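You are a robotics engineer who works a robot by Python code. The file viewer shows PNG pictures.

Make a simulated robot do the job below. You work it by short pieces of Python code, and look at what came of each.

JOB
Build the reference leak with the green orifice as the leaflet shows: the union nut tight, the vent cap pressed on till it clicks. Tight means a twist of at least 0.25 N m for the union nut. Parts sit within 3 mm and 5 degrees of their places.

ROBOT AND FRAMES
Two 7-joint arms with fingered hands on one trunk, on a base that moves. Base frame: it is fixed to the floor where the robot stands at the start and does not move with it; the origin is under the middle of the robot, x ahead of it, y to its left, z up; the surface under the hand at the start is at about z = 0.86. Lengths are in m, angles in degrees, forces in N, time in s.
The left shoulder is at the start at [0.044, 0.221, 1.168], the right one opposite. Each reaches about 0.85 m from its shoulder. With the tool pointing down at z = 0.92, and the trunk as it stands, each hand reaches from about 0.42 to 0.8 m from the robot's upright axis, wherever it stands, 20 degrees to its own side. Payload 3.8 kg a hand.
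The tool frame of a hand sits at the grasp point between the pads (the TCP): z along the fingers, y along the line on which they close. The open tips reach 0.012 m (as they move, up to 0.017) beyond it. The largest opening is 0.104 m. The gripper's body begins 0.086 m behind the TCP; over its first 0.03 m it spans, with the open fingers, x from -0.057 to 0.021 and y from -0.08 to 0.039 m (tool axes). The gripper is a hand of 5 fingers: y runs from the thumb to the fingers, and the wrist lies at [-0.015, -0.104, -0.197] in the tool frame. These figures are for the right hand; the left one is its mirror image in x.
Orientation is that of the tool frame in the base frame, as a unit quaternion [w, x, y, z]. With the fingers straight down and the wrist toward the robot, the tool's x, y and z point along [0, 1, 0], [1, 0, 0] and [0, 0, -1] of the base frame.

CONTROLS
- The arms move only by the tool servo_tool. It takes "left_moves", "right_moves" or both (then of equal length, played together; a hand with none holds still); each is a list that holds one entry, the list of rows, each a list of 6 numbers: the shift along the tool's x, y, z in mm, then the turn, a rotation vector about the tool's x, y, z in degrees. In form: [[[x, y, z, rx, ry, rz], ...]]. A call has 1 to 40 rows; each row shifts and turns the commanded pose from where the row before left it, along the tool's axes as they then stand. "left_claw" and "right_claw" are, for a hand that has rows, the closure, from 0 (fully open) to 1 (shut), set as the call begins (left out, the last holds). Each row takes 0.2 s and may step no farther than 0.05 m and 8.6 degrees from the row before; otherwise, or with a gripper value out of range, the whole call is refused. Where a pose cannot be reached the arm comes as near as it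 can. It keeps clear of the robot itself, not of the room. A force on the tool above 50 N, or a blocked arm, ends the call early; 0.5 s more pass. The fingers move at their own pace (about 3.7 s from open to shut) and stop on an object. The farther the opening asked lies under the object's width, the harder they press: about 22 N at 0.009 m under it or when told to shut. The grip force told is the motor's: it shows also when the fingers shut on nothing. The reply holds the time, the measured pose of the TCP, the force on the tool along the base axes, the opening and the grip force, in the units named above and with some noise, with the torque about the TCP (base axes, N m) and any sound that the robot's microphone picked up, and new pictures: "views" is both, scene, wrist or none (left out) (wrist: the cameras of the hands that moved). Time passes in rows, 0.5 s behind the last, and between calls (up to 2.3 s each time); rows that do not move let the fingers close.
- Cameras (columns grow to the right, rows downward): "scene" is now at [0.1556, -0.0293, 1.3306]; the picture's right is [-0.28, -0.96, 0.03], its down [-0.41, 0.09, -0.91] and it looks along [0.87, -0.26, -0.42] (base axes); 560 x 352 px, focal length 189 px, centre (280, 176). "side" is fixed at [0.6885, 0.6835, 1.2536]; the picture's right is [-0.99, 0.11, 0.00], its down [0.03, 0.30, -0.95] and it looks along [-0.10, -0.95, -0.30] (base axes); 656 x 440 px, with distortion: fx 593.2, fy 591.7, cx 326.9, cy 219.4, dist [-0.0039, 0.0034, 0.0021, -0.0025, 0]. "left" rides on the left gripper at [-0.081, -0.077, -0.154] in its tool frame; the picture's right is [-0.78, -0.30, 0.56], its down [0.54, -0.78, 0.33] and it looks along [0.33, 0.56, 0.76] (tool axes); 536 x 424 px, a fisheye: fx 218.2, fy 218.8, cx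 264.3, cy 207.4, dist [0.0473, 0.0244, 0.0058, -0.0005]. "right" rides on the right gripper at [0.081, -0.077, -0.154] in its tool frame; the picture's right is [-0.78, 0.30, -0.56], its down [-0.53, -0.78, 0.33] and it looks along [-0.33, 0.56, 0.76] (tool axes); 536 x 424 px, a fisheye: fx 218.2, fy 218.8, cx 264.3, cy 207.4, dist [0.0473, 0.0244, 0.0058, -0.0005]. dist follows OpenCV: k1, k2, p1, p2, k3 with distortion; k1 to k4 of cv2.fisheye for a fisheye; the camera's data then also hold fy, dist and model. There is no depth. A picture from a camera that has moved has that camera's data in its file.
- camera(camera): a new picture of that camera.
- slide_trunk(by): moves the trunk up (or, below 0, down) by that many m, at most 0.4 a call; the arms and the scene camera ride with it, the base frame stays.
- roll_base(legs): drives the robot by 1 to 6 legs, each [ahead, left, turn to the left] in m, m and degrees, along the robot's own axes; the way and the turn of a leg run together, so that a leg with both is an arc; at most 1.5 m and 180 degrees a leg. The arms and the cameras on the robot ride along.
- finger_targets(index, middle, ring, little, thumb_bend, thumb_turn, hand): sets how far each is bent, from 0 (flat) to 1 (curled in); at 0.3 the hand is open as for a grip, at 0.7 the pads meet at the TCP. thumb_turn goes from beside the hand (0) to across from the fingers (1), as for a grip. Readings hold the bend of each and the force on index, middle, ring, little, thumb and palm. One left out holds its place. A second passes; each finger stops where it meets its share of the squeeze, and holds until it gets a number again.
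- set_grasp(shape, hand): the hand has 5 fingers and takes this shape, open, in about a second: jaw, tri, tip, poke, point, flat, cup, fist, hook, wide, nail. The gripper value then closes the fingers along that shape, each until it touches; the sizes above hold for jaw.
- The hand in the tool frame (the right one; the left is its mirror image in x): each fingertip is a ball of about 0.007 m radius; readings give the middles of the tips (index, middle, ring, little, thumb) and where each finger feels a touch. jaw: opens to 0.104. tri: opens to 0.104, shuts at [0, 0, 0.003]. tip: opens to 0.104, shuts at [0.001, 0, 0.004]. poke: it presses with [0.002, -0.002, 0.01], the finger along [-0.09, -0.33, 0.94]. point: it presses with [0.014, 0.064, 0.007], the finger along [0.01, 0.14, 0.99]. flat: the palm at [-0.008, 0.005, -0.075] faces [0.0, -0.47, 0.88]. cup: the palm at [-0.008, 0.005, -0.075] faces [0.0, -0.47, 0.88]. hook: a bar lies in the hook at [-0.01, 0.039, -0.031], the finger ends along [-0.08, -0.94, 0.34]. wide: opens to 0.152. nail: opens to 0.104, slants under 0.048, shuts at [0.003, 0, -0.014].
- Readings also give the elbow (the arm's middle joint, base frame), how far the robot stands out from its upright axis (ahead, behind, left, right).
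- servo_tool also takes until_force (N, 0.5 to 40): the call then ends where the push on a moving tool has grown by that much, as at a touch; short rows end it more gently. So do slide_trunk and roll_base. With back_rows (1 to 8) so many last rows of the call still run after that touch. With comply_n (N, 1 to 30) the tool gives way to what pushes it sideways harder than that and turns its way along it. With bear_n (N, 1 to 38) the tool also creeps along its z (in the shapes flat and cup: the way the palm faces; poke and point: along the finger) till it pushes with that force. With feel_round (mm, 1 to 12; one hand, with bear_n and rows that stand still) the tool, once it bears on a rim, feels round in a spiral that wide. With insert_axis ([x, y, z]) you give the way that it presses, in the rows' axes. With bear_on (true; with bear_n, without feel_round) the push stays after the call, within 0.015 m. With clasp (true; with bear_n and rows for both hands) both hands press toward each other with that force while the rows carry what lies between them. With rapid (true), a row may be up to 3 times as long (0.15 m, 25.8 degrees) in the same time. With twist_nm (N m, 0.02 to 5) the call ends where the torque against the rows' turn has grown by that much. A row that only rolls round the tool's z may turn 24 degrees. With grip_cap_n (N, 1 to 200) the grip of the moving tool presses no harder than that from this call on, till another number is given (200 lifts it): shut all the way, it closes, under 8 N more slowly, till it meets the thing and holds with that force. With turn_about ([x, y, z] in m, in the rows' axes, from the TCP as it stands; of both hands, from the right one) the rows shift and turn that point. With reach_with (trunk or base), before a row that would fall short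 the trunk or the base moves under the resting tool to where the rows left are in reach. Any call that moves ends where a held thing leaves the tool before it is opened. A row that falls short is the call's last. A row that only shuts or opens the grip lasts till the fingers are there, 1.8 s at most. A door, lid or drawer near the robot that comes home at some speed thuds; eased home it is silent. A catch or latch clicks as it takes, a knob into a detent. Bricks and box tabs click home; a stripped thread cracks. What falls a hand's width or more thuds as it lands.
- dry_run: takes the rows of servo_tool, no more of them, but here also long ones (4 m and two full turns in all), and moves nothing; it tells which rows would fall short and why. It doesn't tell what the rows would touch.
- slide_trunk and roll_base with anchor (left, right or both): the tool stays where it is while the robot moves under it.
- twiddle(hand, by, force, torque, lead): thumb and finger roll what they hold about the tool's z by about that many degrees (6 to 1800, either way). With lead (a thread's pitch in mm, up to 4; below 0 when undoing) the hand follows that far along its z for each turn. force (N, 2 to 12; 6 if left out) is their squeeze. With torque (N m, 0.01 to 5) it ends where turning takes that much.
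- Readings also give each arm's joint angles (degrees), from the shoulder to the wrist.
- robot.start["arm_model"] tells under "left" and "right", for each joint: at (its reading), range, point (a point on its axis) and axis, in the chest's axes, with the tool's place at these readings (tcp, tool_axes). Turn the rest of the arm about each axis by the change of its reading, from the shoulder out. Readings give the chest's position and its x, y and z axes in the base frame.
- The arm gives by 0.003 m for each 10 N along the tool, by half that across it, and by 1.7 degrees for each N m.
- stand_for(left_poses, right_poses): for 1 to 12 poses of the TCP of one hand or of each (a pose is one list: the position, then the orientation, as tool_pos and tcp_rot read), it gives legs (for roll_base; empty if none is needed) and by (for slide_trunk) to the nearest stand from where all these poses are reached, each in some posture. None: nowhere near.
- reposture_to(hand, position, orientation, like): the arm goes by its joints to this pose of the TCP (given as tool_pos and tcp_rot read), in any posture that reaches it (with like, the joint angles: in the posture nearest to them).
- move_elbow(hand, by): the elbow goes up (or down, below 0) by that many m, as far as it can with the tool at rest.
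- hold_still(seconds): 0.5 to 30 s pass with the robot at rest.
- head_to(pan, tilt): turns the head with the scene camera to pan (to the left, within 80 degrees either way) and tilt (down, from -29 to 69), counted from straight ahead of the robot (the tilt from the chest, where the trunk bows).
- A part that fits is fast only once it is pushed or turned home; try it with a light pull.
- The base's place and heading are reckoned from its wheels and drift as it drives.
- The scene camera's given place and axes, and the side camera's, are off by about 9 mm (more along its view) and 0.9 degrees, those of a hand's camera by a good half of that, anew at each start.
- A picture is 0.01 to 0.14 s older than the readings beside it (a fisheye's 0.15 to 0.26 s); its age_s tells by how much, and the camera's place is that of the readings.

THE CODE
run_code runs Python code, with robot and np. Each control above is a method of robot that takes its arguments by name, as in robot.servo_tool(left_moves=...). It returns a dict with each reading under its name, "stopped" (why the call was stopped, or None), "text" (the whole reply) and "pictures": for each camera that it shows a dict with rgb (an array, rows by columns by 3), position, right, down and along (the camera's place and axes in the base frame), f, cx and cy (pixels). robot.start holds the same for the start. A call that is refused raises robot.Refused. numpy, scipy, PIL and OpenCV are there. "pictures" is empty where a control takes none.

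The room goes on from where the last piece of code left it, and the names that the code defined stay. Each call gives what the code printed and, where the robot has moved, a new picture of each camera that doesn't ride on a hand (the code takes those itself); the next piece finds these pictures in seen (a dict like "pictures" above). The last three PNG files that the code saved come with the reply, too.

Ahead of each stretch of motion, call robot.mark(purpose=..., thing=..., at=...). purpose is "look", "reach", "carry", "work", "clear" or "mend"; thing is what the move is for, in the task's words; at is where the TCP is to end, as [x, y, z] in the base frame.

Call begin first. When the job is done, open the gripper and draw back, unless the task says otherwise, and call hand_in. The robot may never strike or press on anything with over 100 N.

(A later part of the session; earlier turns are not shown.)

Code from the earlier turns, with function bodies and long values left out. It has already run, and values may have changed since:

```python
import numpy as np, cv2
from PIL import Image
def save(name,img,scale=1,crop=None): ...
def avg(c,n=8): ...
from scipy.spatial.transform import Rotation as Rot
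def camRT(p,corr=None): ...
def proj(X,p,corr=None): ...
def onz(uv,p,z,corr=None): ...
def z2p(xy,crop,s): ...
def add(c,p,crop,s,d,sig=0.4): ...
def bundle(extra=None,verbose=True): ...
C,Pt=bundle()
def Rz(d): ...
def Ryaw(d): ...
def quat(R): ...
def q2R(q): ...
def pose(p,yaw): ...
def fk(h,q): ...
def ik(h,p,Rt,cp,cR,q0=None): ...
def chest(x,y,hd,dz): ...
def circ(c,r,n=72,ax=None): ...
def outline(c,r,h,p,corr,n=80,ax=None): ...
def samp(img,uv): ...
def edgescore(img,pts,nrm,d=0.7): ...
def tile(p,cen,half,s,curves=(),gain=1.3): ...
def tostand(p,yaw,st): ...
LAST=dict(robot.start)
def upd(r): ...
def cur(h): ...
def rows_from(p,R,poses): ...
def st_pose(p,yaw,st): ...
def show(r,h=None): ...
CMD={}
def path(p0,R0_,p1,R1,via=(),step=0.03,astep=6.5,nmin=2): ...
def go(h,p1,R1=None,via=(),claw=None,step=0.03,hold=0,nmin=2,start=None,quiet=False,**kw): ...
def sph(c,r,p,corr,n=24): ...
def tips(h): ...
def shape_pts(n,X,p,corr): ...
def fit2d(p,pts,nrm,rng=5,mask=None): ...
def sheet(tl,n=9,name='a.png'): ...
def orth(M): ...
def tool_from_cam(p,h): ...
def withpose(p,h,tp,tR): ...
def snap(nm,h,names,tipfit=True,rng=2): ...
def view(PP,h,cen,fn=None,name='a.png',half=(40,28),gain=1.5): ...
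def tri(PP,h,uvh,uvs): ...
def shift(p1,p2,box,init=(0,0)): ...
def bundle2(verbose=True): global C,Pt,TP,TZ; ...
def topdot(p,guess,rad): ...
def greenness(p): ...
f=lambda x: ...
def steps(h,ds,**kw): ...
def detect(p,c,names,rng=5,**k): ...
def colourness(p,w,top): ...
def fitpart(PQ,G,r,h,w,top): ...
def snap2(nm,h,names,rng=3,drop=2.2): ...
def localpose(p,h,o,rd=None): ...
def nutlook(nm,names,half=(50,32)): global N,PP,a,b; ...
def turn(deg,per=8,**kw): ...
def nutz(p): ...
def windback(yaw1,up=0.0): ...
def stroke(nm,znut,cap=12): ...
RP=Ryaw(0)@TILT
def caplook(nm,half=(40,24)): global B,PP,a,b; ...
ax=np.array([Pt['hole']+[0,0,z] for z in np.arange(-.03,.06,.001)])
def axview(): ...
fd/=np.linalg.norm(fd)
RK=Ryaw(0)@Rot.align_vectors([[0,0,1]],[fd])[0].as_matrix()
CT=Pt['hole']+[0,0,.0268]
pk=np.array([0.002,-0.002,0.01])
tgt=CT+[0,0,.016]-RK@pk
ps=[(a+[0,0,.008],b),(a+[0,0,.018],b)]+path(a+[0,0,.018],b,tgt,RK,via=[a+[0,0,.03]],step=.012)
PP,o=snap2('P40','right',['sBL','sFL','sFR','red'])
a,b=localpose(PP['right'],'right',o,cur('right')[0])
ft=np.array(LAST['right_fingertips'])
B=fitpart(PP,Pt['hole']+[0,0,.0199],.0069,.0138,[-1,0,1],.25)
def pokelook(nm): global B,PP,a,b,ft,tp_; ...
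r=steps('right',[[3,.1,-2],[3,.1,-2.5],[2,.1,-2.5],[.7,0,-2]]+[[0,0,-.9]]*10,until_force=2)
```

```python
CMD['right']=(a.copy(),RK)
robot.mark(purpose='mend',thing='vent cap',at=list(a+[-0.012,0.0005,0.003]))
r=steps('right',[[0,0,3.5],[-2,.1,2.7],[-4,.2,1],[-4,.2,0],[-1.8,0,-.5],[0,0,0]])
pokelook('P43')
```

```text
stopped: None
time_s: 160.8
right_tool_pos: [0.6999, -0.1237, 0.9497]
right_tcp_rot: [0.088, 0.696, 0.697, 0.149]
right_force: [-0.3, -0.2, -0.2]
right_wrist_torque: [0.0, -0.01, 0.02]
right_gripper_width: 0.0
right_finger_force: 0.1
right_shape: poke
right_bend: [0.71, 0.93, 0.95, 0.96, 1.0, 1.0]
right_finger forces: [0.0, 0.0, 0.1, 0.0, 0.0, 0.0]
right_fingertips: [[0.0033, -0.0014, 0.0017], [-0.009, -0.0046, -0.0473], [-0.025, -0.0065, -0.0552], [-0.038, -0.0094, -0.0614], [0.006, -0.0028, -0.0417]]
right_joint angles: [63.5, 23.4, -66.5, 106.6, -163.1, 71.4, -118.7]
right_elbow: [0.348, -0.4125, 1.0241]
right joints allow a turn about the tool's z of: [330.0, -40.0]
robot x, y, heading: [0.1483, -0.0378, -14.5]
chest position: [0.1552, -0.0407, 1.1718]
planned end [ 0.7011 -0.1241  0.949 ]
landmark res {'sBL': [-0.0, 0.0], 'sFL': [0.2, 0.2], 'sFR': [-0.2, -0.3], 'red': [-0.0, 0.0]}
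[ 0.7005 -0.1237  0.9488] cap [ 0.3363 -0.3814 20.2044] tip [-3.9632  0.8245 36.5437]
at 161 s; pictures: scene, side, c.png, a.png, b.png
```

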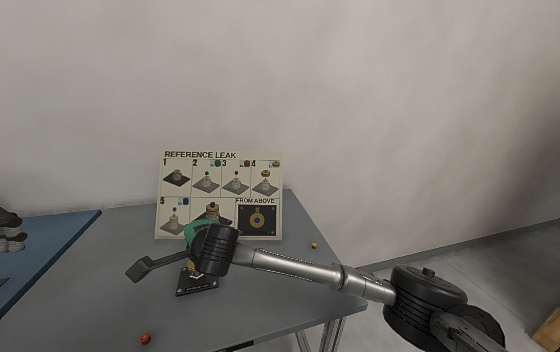

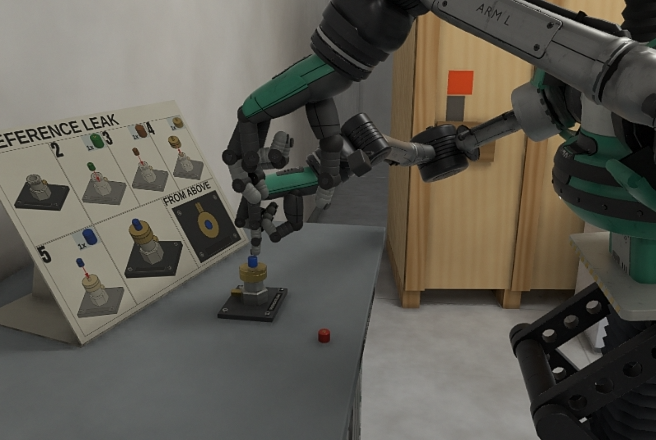

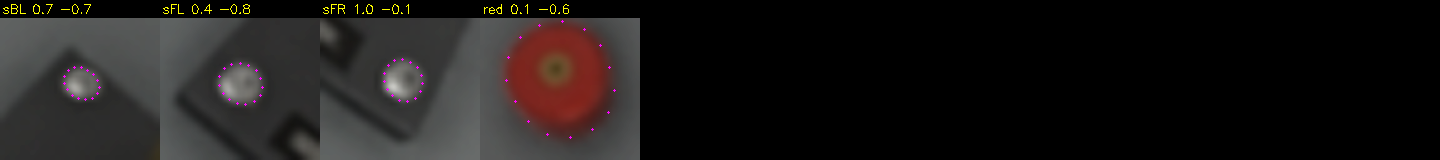

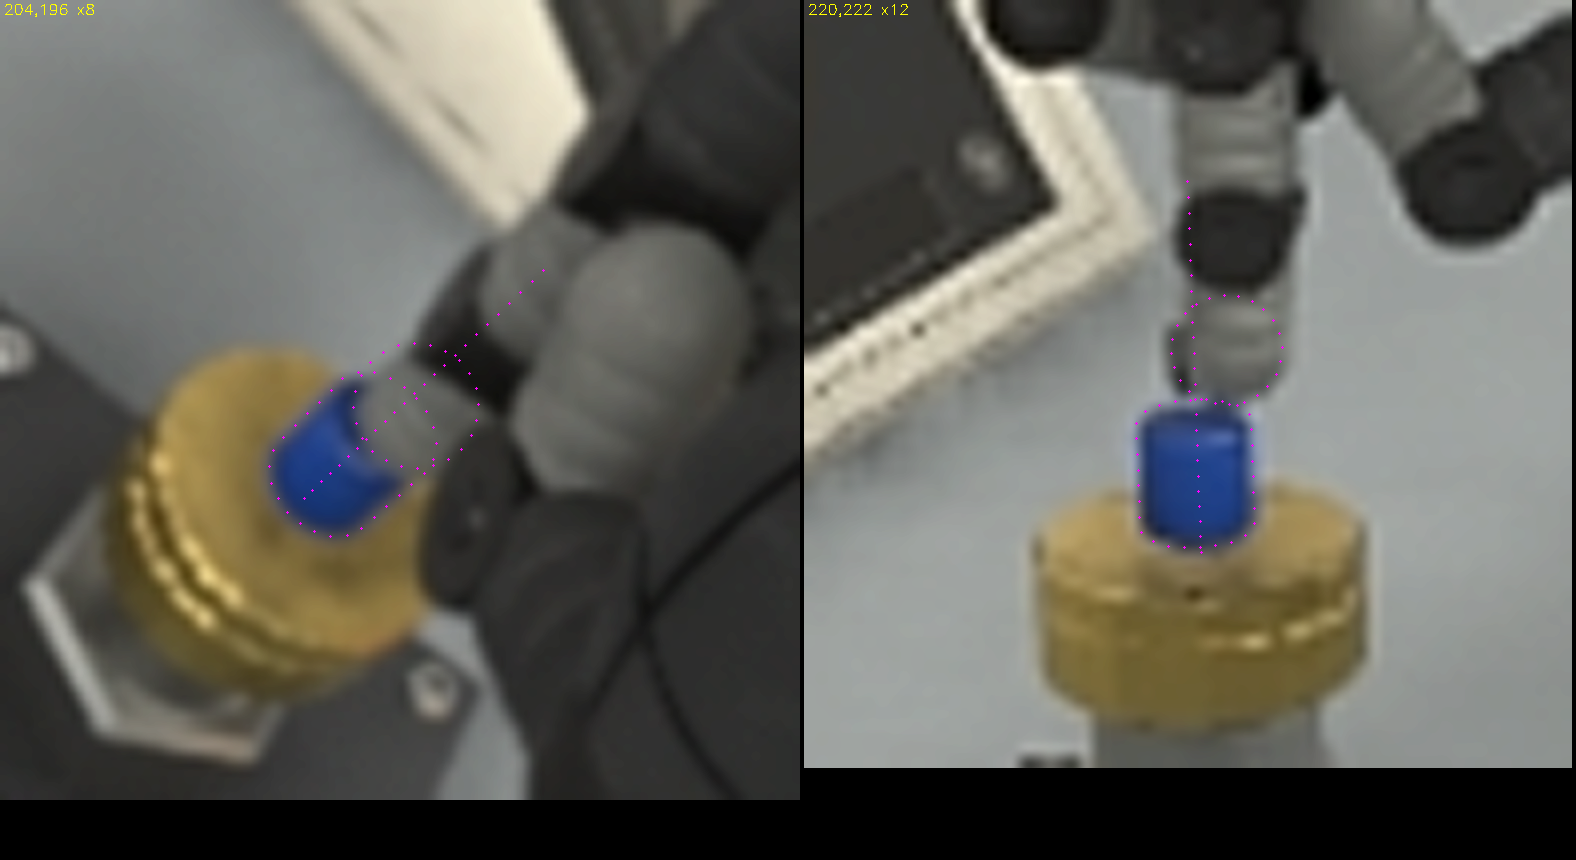

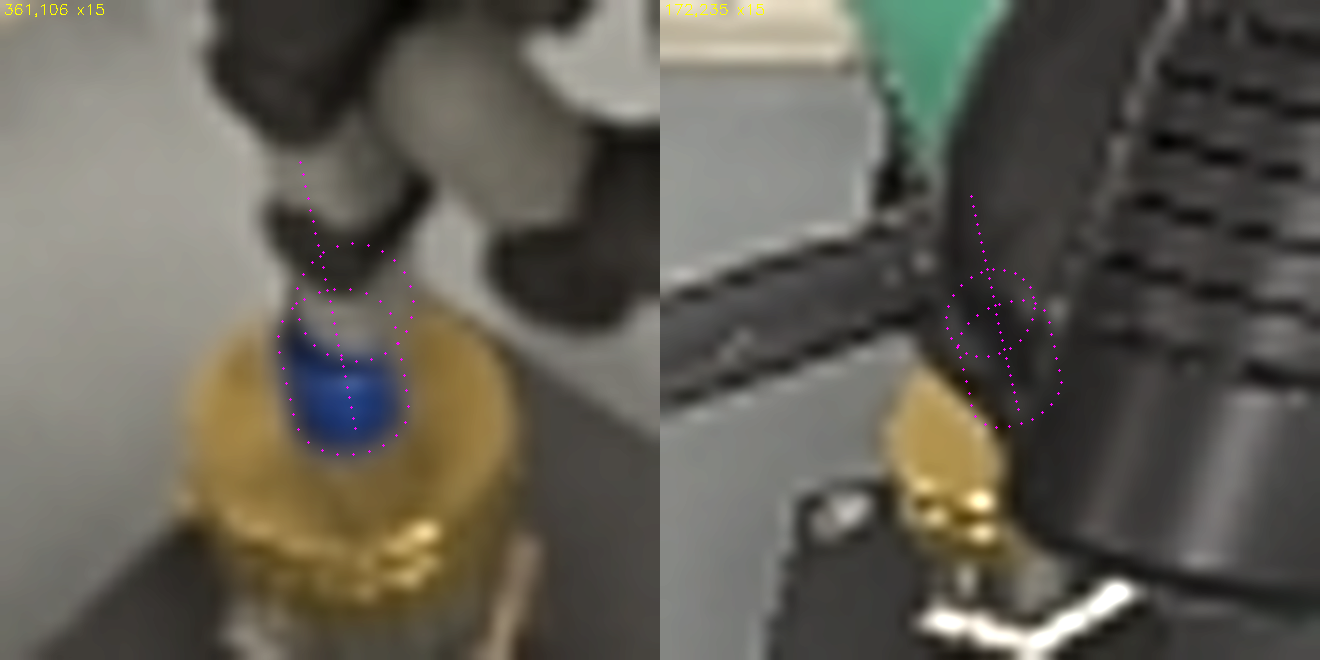

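```python
robot.mark(purpose='reach',thing='vent cap',at=list(a+[0.0033,0,-0.004]))
r=steps('right',[[2,-.1,-.7],[1.2,0,-1]]+[[0,0,-.7]]*8,until_force=2)
pokelook('P44')
```

```text
stopped: stopped in row 9 (right hand): the force on the tool changed by as much as was asked; the commanded pose now lies on the row's line, as far along as the tool got
time_s: 163.1
right_tool_pos: [0.7028, -0.1242, 0.9455]
right_tcp_rot: [0.087, 0.696, 0.697, 0.148]
right_force: [-0.8, 0.3, 2.6]
right_wrist_torque: [-0.02, -0.01, -0.02]
right_gripper_width: 0.0
right_finger_force: 0.0
right_shape: poke
right_bend: [0.71, 0.93, 0.95, 0.96, 1.0, 1.0]
right_finger forces: [1.3, 0.1, 0.0, 0.0, 0.0, 0.1]
right_fingertips: [[0.0021, -0.0011, 0.0026], [-0.009, -0.0046, -0.0473], [-0.025, -0.0065, -0.0552], [-0.038, -0.0094, -0.0614], [0.006, -0.0028, -0.0417]]
right_touch: [[0.0023, -0.0023, 0.009], -, -, -, -]
right_joint angles: [63.5, 23.2, -66.7, 105.5, -163.1, 70.6, -118.7]
right_elbow: [0.3446, -0.4142, 1.0229]
right joints allow a turn about the tool's z of: [330.0, -40.0]
robot x, y, heading: [0.1483, -0.0378, -14.5]
chest position: [0.155, -0.0407, 1.1718]
stopped in row 9 (right hand): the force on the tool changed by as much as was asked; the commanded pose now lies on the row's line, as far along as the tool got
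planned end [ 0.7043 -0.1242  0.9417]
landmark res {'sBL': [-0.1, 0.1], 'sFL': [0.2, 0.1], 'sFR': [-0.2, -0.4], 'red': [-0.0, 0.1]}
[ 0.704  -0.1241  0.9449] cap [ 0.6264 -0.4915 19.6829] tip [ 0.0713 -0.6557 31.7743]
at 163 s; pictures: scene, side, c.png, a.png, b.png
```

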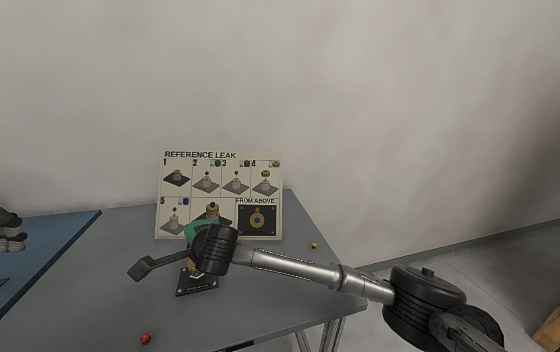

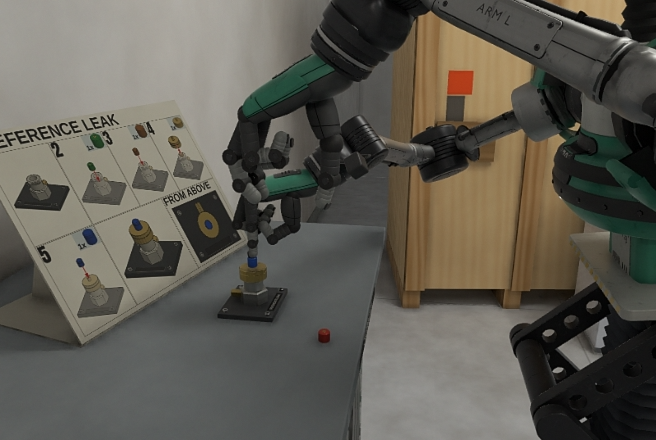

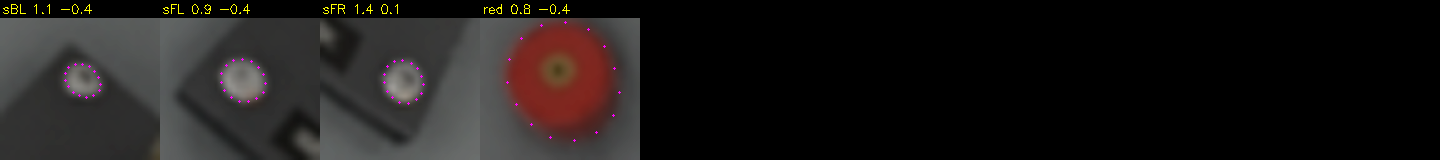

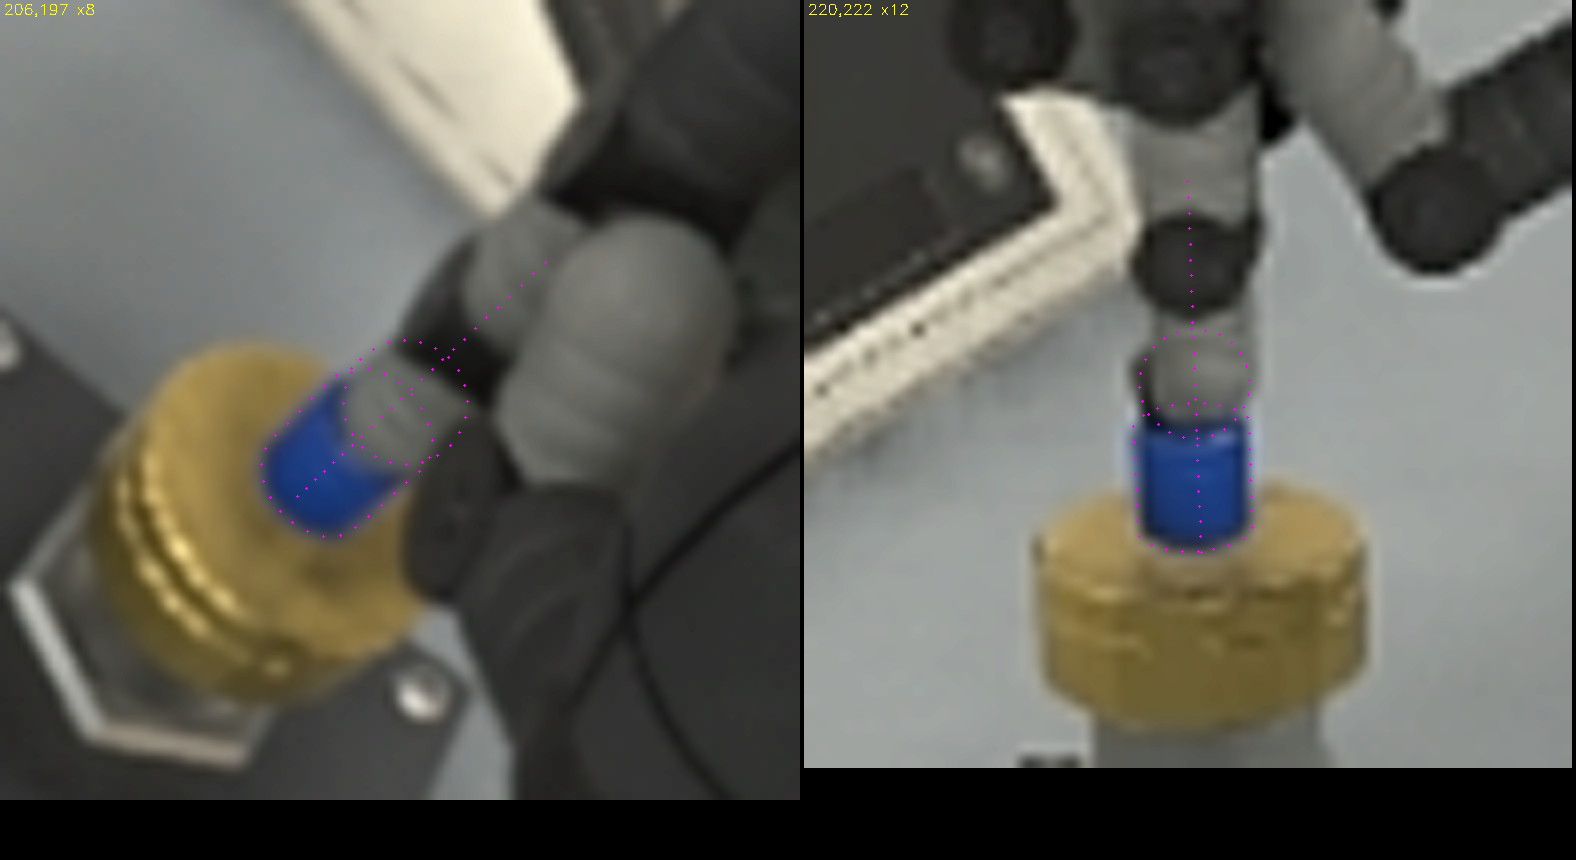

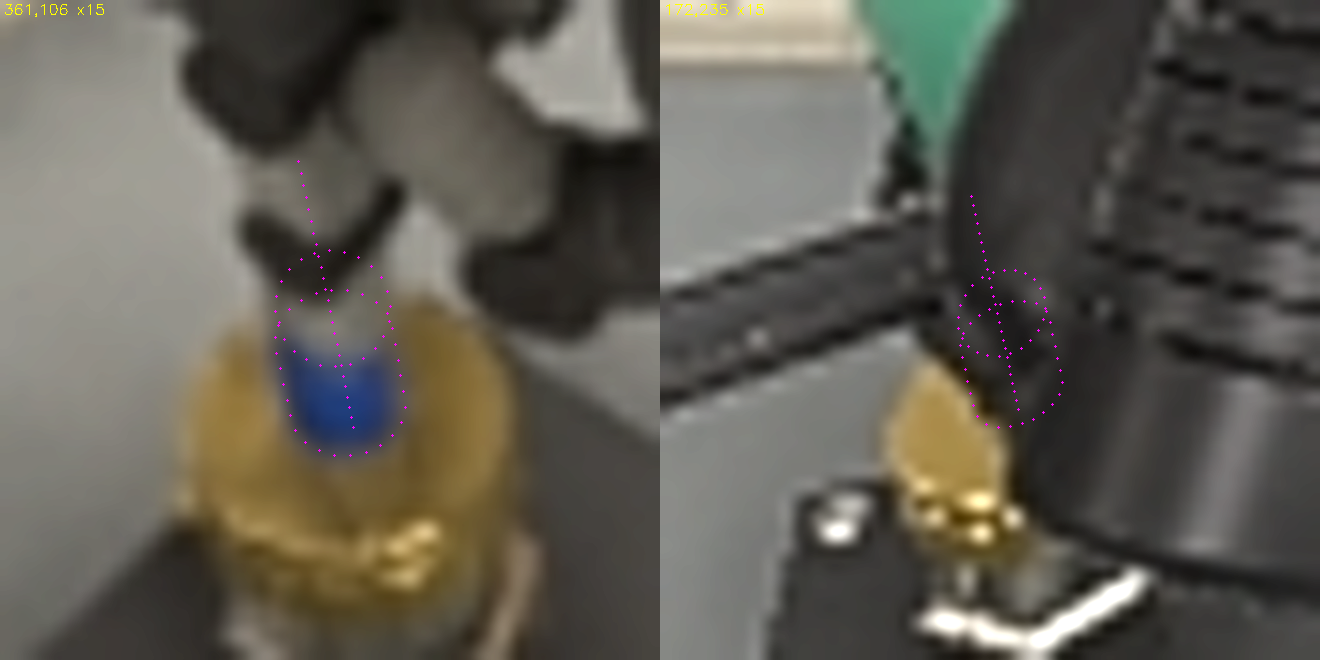

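```python
robot.mark(purpose='work',thing='vent cap',at=list(a+[0,0,-0.002]))
r=steps('right',[[-.3,.15,0]]*2+[[0,0,0]]*6,bear_n=15)
print({k:v for k,v in r.items() if not k.startswith(('left','right','text','pictures'))})
pokelook('P45')
```

```text
stopped: None
time_s: 165.0
right_tool_pos: [0.7032, -0.1243, 0.9442]
right_tcp_rot: [0.091, 0.695, 0.697, 0.155]
right_force: [-2.3, -1.0, 16.0]
right_mean force: [-2.31, -1.17, 14.36]
right_wrist_torque: [0.0, -0.07, -0.01]
right_gripper_width: 0.0
right_finger_force: 0.0
right_shape: poke
right_bend: [0.7, 0.93, 0.95, 0.96, 1.0, 1.0]
right_finger forces: [15.1, 0.0, 0.0, 0.0, 0.0, 0.0]
right_fingertips: [[0.0021, 0.002, 0.0042], [-0.009, -0.0046, -0.0473], [-0.025, -0.0065, -0.0552], [-0.038, -0.0094, -0.0614], [0.006, -0.0028, -0.0417]]
right_touch: [[-0.0002, 0.0042, 0.0099], -, -, -, -]
right_joint angles: [63.1, 23.4, -67.1, 105.7, -164.3, 69.8, -118.1]
right_elbow: [0.3454, -0.4113, 1.0225]
right joints allow a turn about the tool's z of: [330.0, -50.0]
robot x, y, heading: [0.1483, -0.0378, -14.5]
chest position: [0.1531, -0.0405, 1.1712]
planned end [ 0.7022 -0.1239  0.9455]
{'stopped': None, 'time_s': 165.0, 'trunk travel left (down, up)': [-0.244, 0.213], 'robot x, y, heading': [0.1483, -0.0378, -14.5], 'stands out': [0.592, 0.355, 0.576, 0.379], 'chest position': [0.1531, -0.0405, 1.1712], 'chest axes': [[0.9611, -0.2497, -0.1178], [0.2515, 0.9679, 0.0004], [0.1139, -0.03, 0.993]], 'head pan, tilt': [-16.1, 18.2]}
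landmark res {'sBL': [-0.1, 0.1], 'sFL': [0.3, 0.3], 'sFR': [-0.1, -0.3], 'red': [-0.1, -0.0]}
[ 0.7028 -0.1232  0.9437] cap [ 0.6637 -0.3755 19.1775] tip [ 2.3811  0.3139 30.1603]
at 165 s; pictures: scene, side, c.png, a.png, b.png
```

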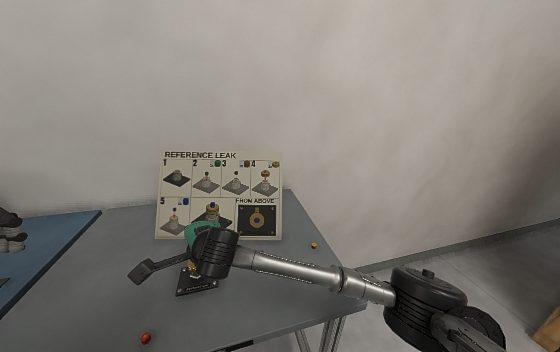

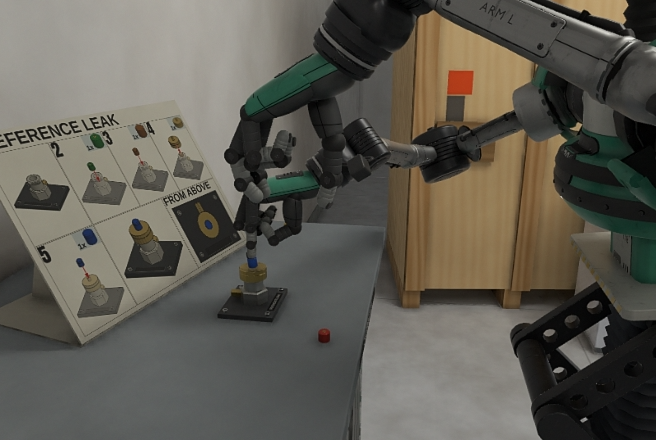

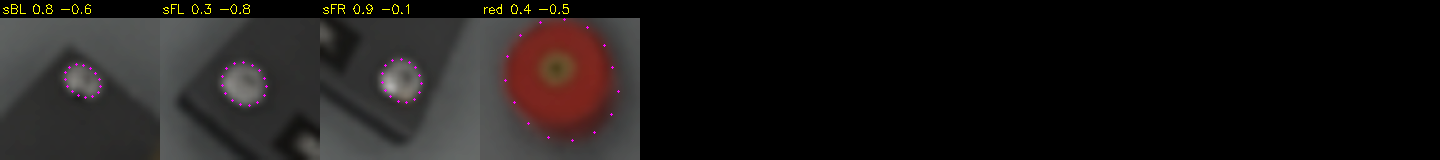

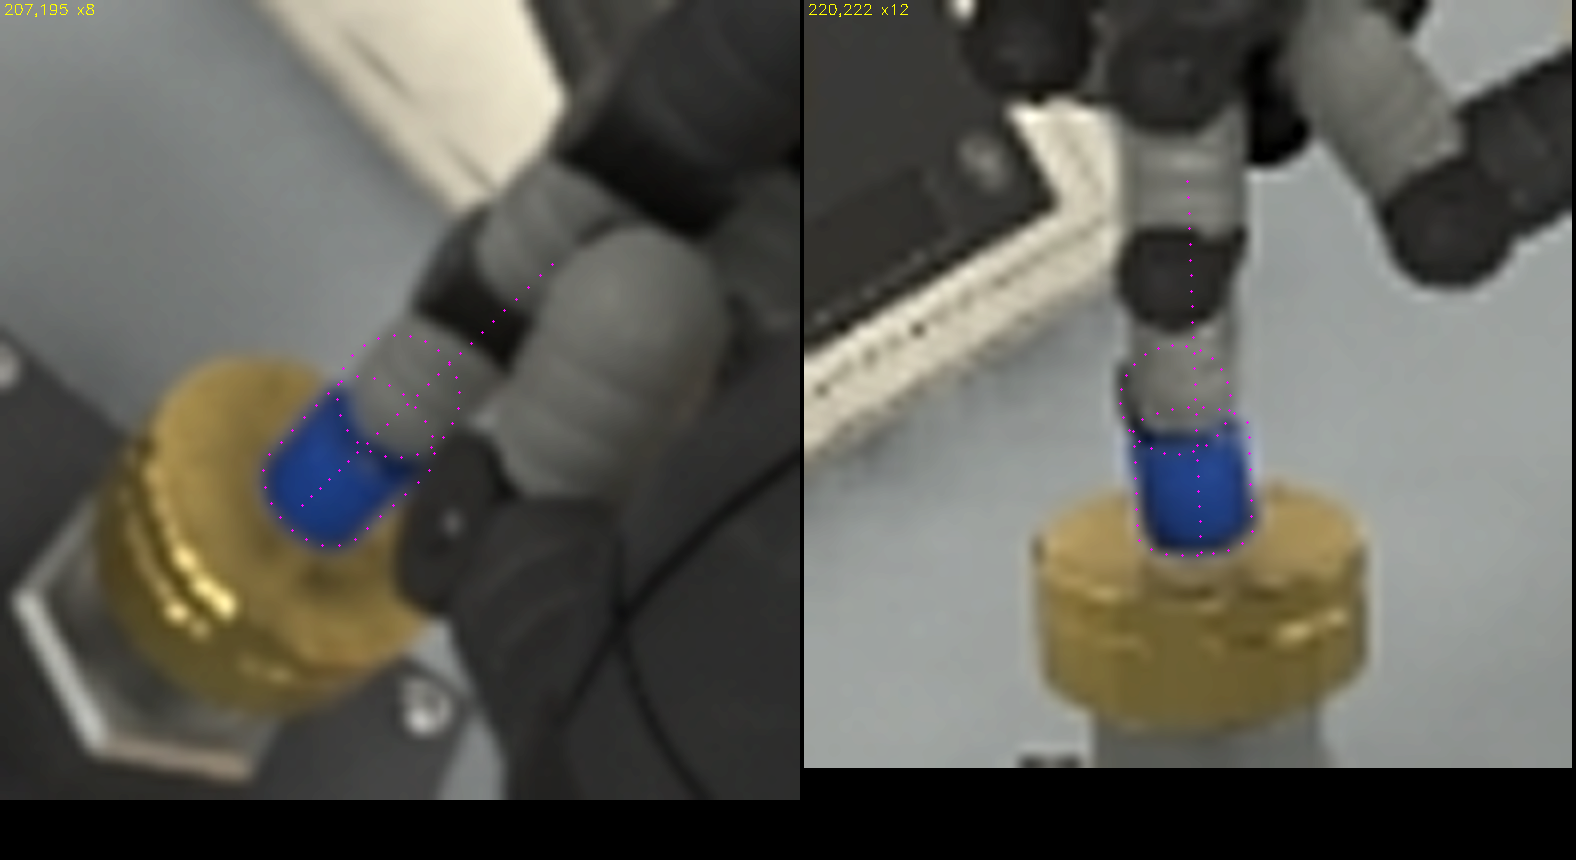

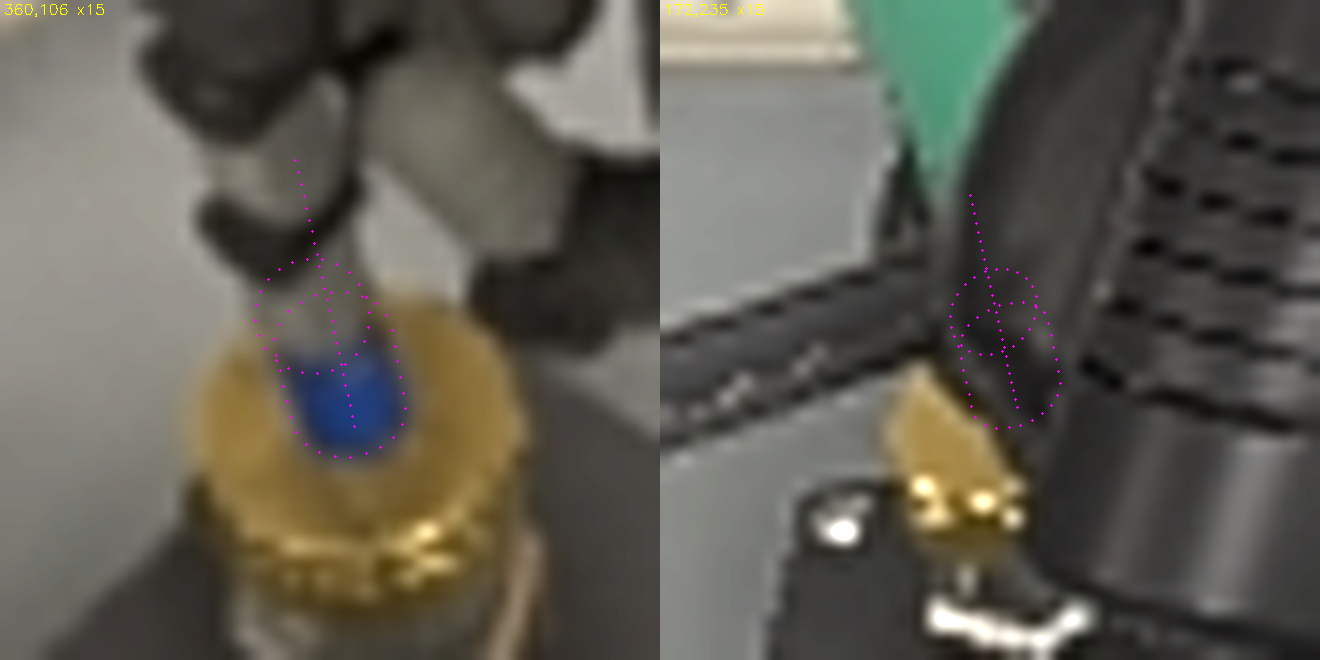

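```python
RK2=RK@Rot.from_euler('x',12,degrees=True).as_matrix(); print(RK2@fd)
pk=np.array([0.0012,0.0002,0.0093])
robot.mark(purpose='mend',thing='vent cap',at=list(CT-RK2@pk))
CMD['right']=(a.copy(),RK)
r=steps('right',[[0,0,3],[0,0,3.5],[0,0,3],[0,0,0]])
PP,o=snap2('P46','right',['sBL','sFL','sFR','red']); a,b=localpose(PP['right'],'right',o,cur('right')[0]); print(a)
assert r['right_finger forces'][0]<0.6
CMD['right']=(a.copy(),RK)
r=go('right',CT+[0,0,.002]-RK2@pk,RK2,nmin=3,hold=2)
pokelook('P47'); print('press point',(a+b@pk-Pt['hole'])*1000)
```

```text
[-0.207  -0.0051 -0.9783]
stopped: None
time_s: 166.1
right_tool_pos: [0.7038, -0.1235, 0.9457]
right_tcp_rot: [0.089, 0.695, 0.697, 0.151]
right_force: [0.6, 0.4, 3.0]
right_wrist_torque: [0.01, -0.01, 0.01]
right_gripper_width: 0.0
right_finger_force: 0.1
right_shape: poke
right_bend: [0.71, 0.93, 0.95, 0.96, 1.0, 1.0]
right_finger forces: [2.9, 0.0, 0.1, 0.0, 0.0, 0.1]
right_fingertips: [[0.0022, -0.0011, 0.003], [-0.009, -0.0046, -0.0473], [-0.025, -0.0065, -0.0552], [-0.038, -0.0094, -0.0614], [0.006, -0.0028, -0.0417]]
right_touch: [[0.0024, -0.0006, 0.0088], -, -, -, -]
right_joint angles: [63.6, 23.4, -67.1, 105.8, -163.5, 70.3, -118.3]
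right_elbow: [0.3456, -0.4132, 1.0212]
right joints allow a turn about the tool's z of: [330.0, -40.0]
robot x, y, heading: [0.1483, -0.0378, -14.5]
chest position: [0.1555, -0.0396, 1.171]
planned end [ 0.7028 -0.1232  0.9532]
landmark res {'sBL': [-0.1, -0.2], 'sFL': [0.1, 0.2], 'sFR': [-0.1, -0.2], 'red': [0.1, 0.1]}
[ 0.7036 -0.1235  0.945 ]
Traceback (most recent call last):
  File "code69", line 8, in <module>
    assert r['right_finger forces'][0]<0.6
           ^^^^^^^^^^^^^^^^^^^^^^^^^^^^^^^
AssertionError
at 166 s; pictures: scene, side, c.png
```

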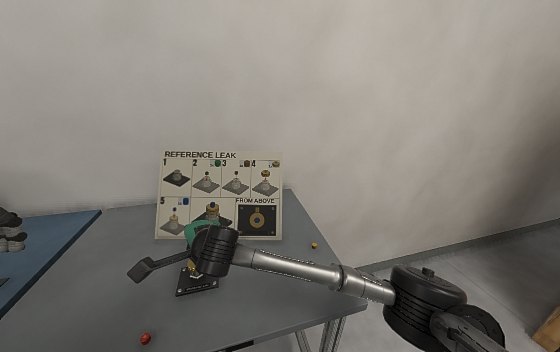

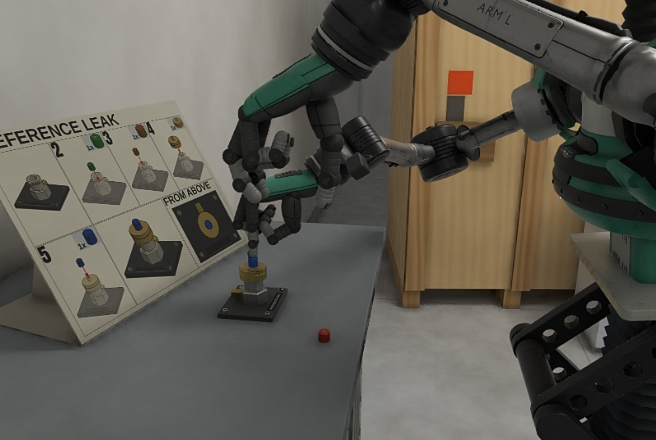

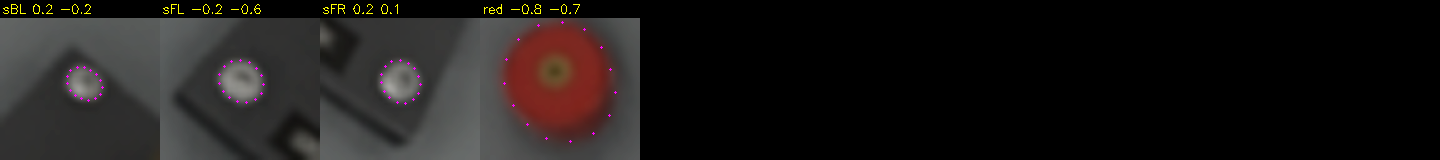

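```python
a0=a+[0,0,-.0014]; tgt=CT+[0,0,.002]-RK2@pk; print(tgt-a0)
ps=[(a0+[0,0,.004],RK)]+path(a0+[0,0,.004],RK,tgt,RK2,nmin=3)+[(tgt,RK2)]*2
r=robot.servo_tool(right_moves=[rows_from(a0,RK,ps)]); show(r,'right'); CMD['right']=(tgt,RK2)
pokelook('P47'); print('press point',(a+b@pk-Pt['hole'])*1000)
```

```text
[-0.0013  0.0003  0.0048]
stopped: None
time_s: 167.6
right_tool_pos: [0.7013, -0.1242, 0.9493]
right_tcp_rot: [0.015, 0.702, 0.708, 0.073]
right_force: [-0.2, 0.3, 0.0]
right_mean force: [0.17, -0.14, 0.22]
right_wrist_torque: [0.0, 0.02, 0.01]
right_gripper_width: 0.0
right_finger_force: 0.1
right_shape: poke
right_bend: [0.71, 0.93, 0.95, 0.96, 1.0, 1.0]
right_finger forces: [0.0, 0.0, 0.0, 0.1, 0.0, 0.1]
right_fingertips: [[0.0028, 0.0012, 0.0036], [-0.009, -0.0046, -0.0473], [-0.025, -0.0065, -0.0552], [-0.038, -0.0094, -0.0614], [0.006, -0.0028, -0.0417]]
right_joint angles: [68.8, 19.3, -64.7, 98.4, -147.9, 77.1, -125.6]
right_elbow: [0.3696, -0.3997, 1.0447]
right joints allow a turn about the tool's z of: [120.0, -40.0]
robot x, y, heading: [0.1483, -0.0378, -14.5]
chest position: [0.1558, -0.0397, 1.1711]
landmark res {'sBL': [-0.2, -0.1], 'sFL': [0.1, 0.0], 'sFR': [-0.1, -0.4], 'red': [0.0, 0.1]}
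[ 0.7022 -0.1226  0.9486] cap [ 0.3124 -0.4641 20.021 ] tip [ 0.1276  1.593  34.8874]
press point [-0.1448  0.473  28.995 ]
at 168 s; pictures: scene, side, c.png, a.png, b.png
```

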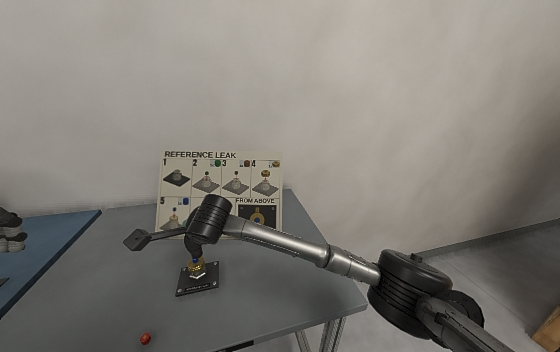

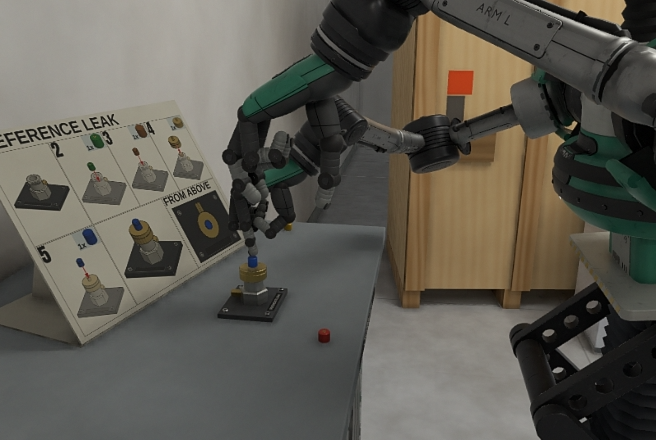

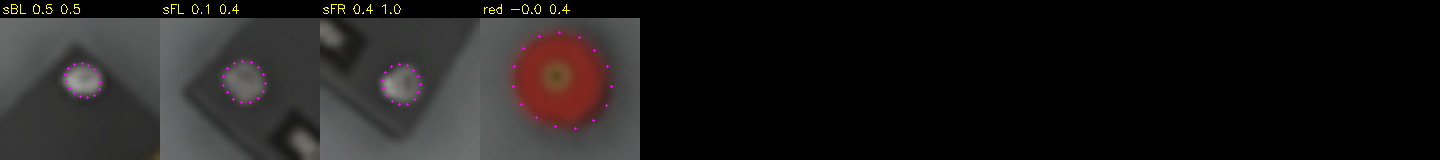

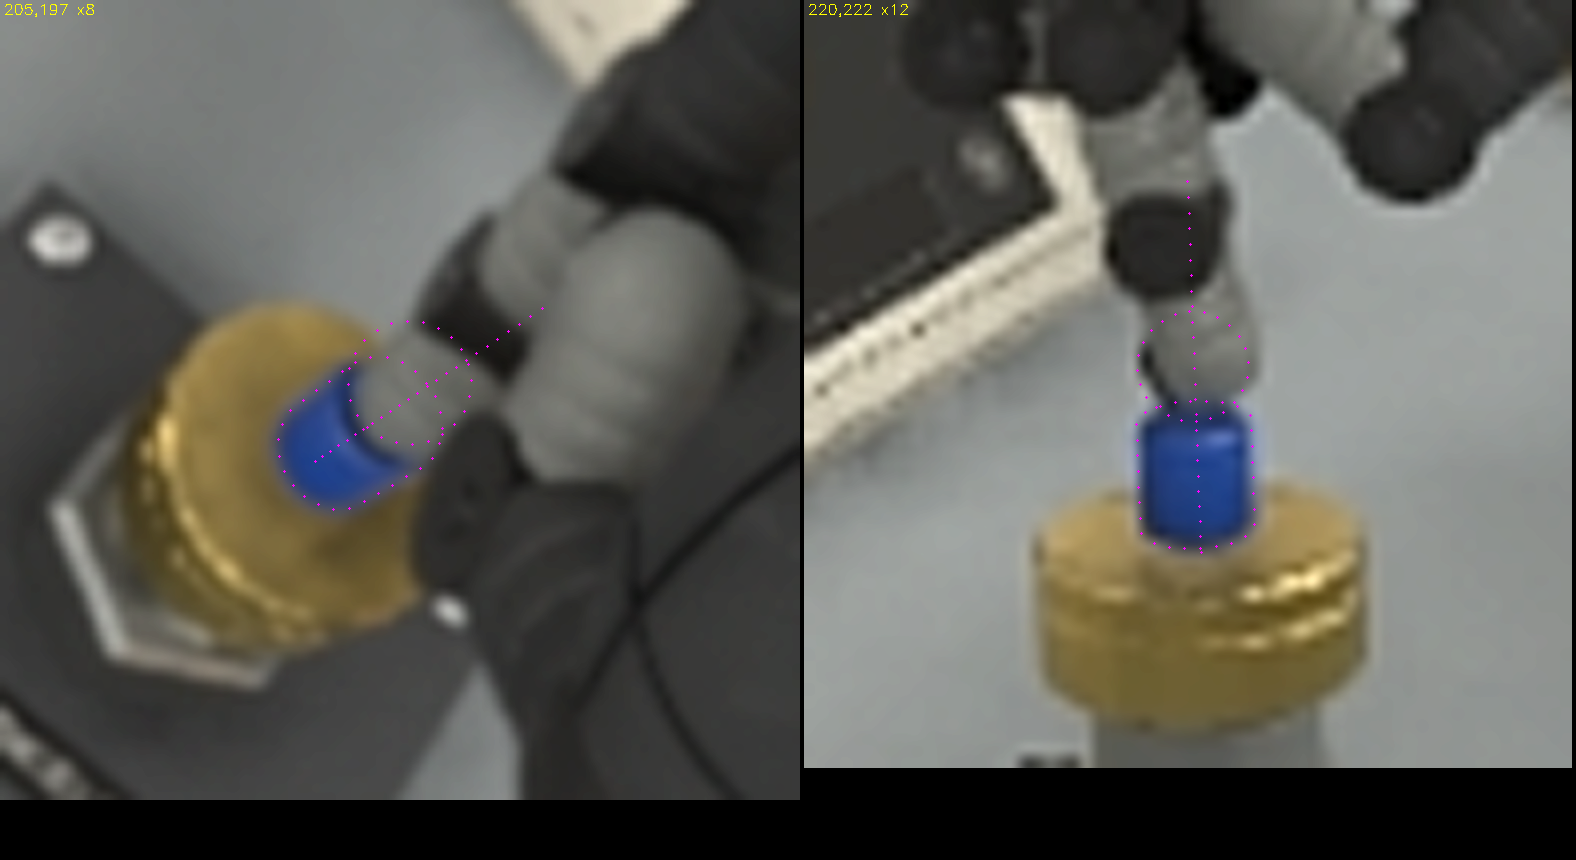

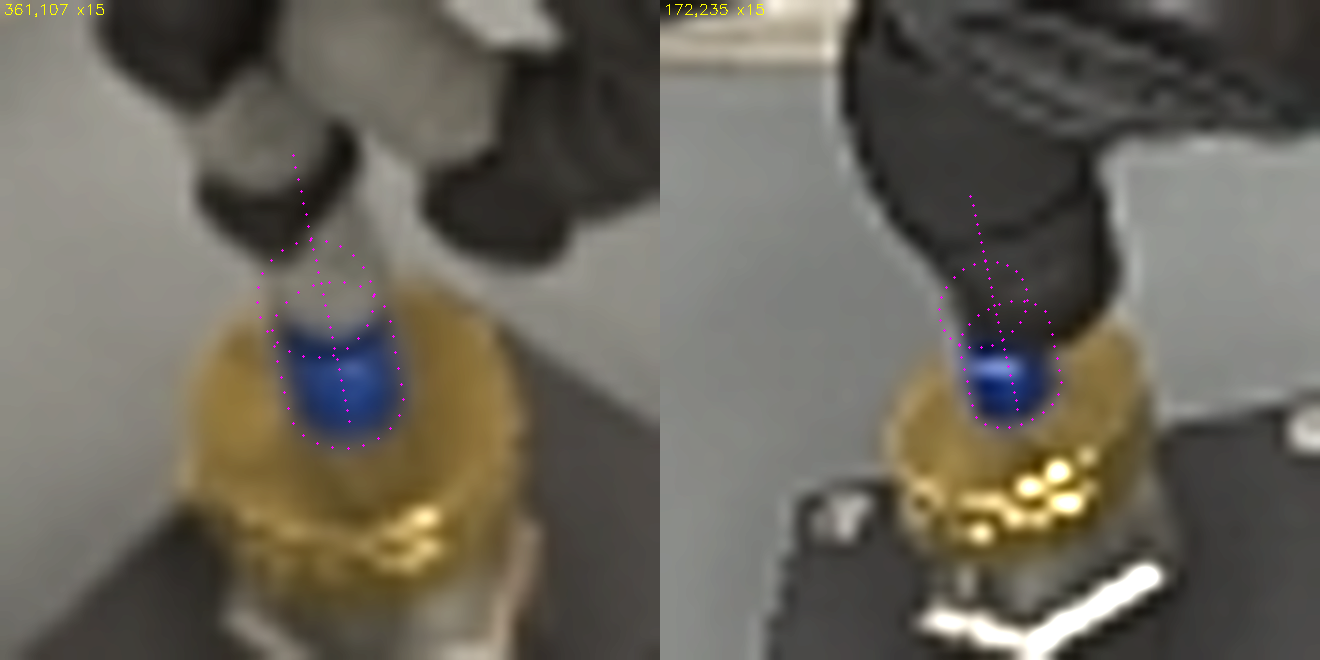

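```python
robot.mark(purpose='work',thing='vent cap',at=list(a+[-0.002,0,-0.004]))
r=steps('right',[[-1.8,0,-.6]]+[[0,0,-1.3]]*9+[[0,0,0]]*2)
pokelook('P48'); tc=LAST['right_touch'][0]; print('touch',(a+b@np.array(tc,float)-Pt['hole'])*1000)
```

```text
stopped: None
time_s: 170.5
right_tool_pos: [0.7001, -0.1249, 0.9453]
right_tcp_rot: [0.016, 0.702, 0.708, 0.08]
right_force: [1.3, -1.5, 14.4]
right_mean force: [1.79, -1.73, 13.57]
right_wrist_torque: [0.03, -0.08, -0.04]
right_gripper_width: 0.0
right_finger_force: 0.1
right_shape: poke
right_bend: [0.71, 0.93, 0.95, 0.96, 1.0, 1.0]
right_finger forces: [14.3, 0.0, 0.0, 0.0, 0.0, 0.0]
right_fingertips: [[0.0013, 0.0001, 0.0036], [-0.009, -0.0046, -0.0473], [-0.025, -0.0065, -0.0552], [-0.038, -0.0094, -0.0614], [0.006, -0.0028, -0.0417]]
right_touch: [[0.0031, 0.0031, 0.0105], -, -, -, -]
right_joint angles: [68.1, 19.9, -64.9, 98.9, -148.5, 76.0, -125.0]
right_elbow: [0.3644, -0.3986, 1.0422]
right joints allow a turn about the tool's z of: [120.0, -40.0]
robot x, y, heading: [0.1483, -0.0378, -14.5]
chest position: [0.1538, -0.0395, 1.1721]
heard: snap
planned end [ 0.7005 -0.1232  0.936 ]
landmark res {'sBL': [-0.5, 0.1], 'sFL': [0.2, 0.1], 'sFR': [-0.1, -0.2], 'red': [-0.0, -0.1]}
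[ 0.7006 -0.1235  0.9444] cap [ 0.0307 -0.6457 18.3782] tip [-2.4829 -0.7258 30.4424]
touch [ 1.3831  1.709  24.1993]
at 170 s; pictures: scene, side, c.png, a.png, b.png
```

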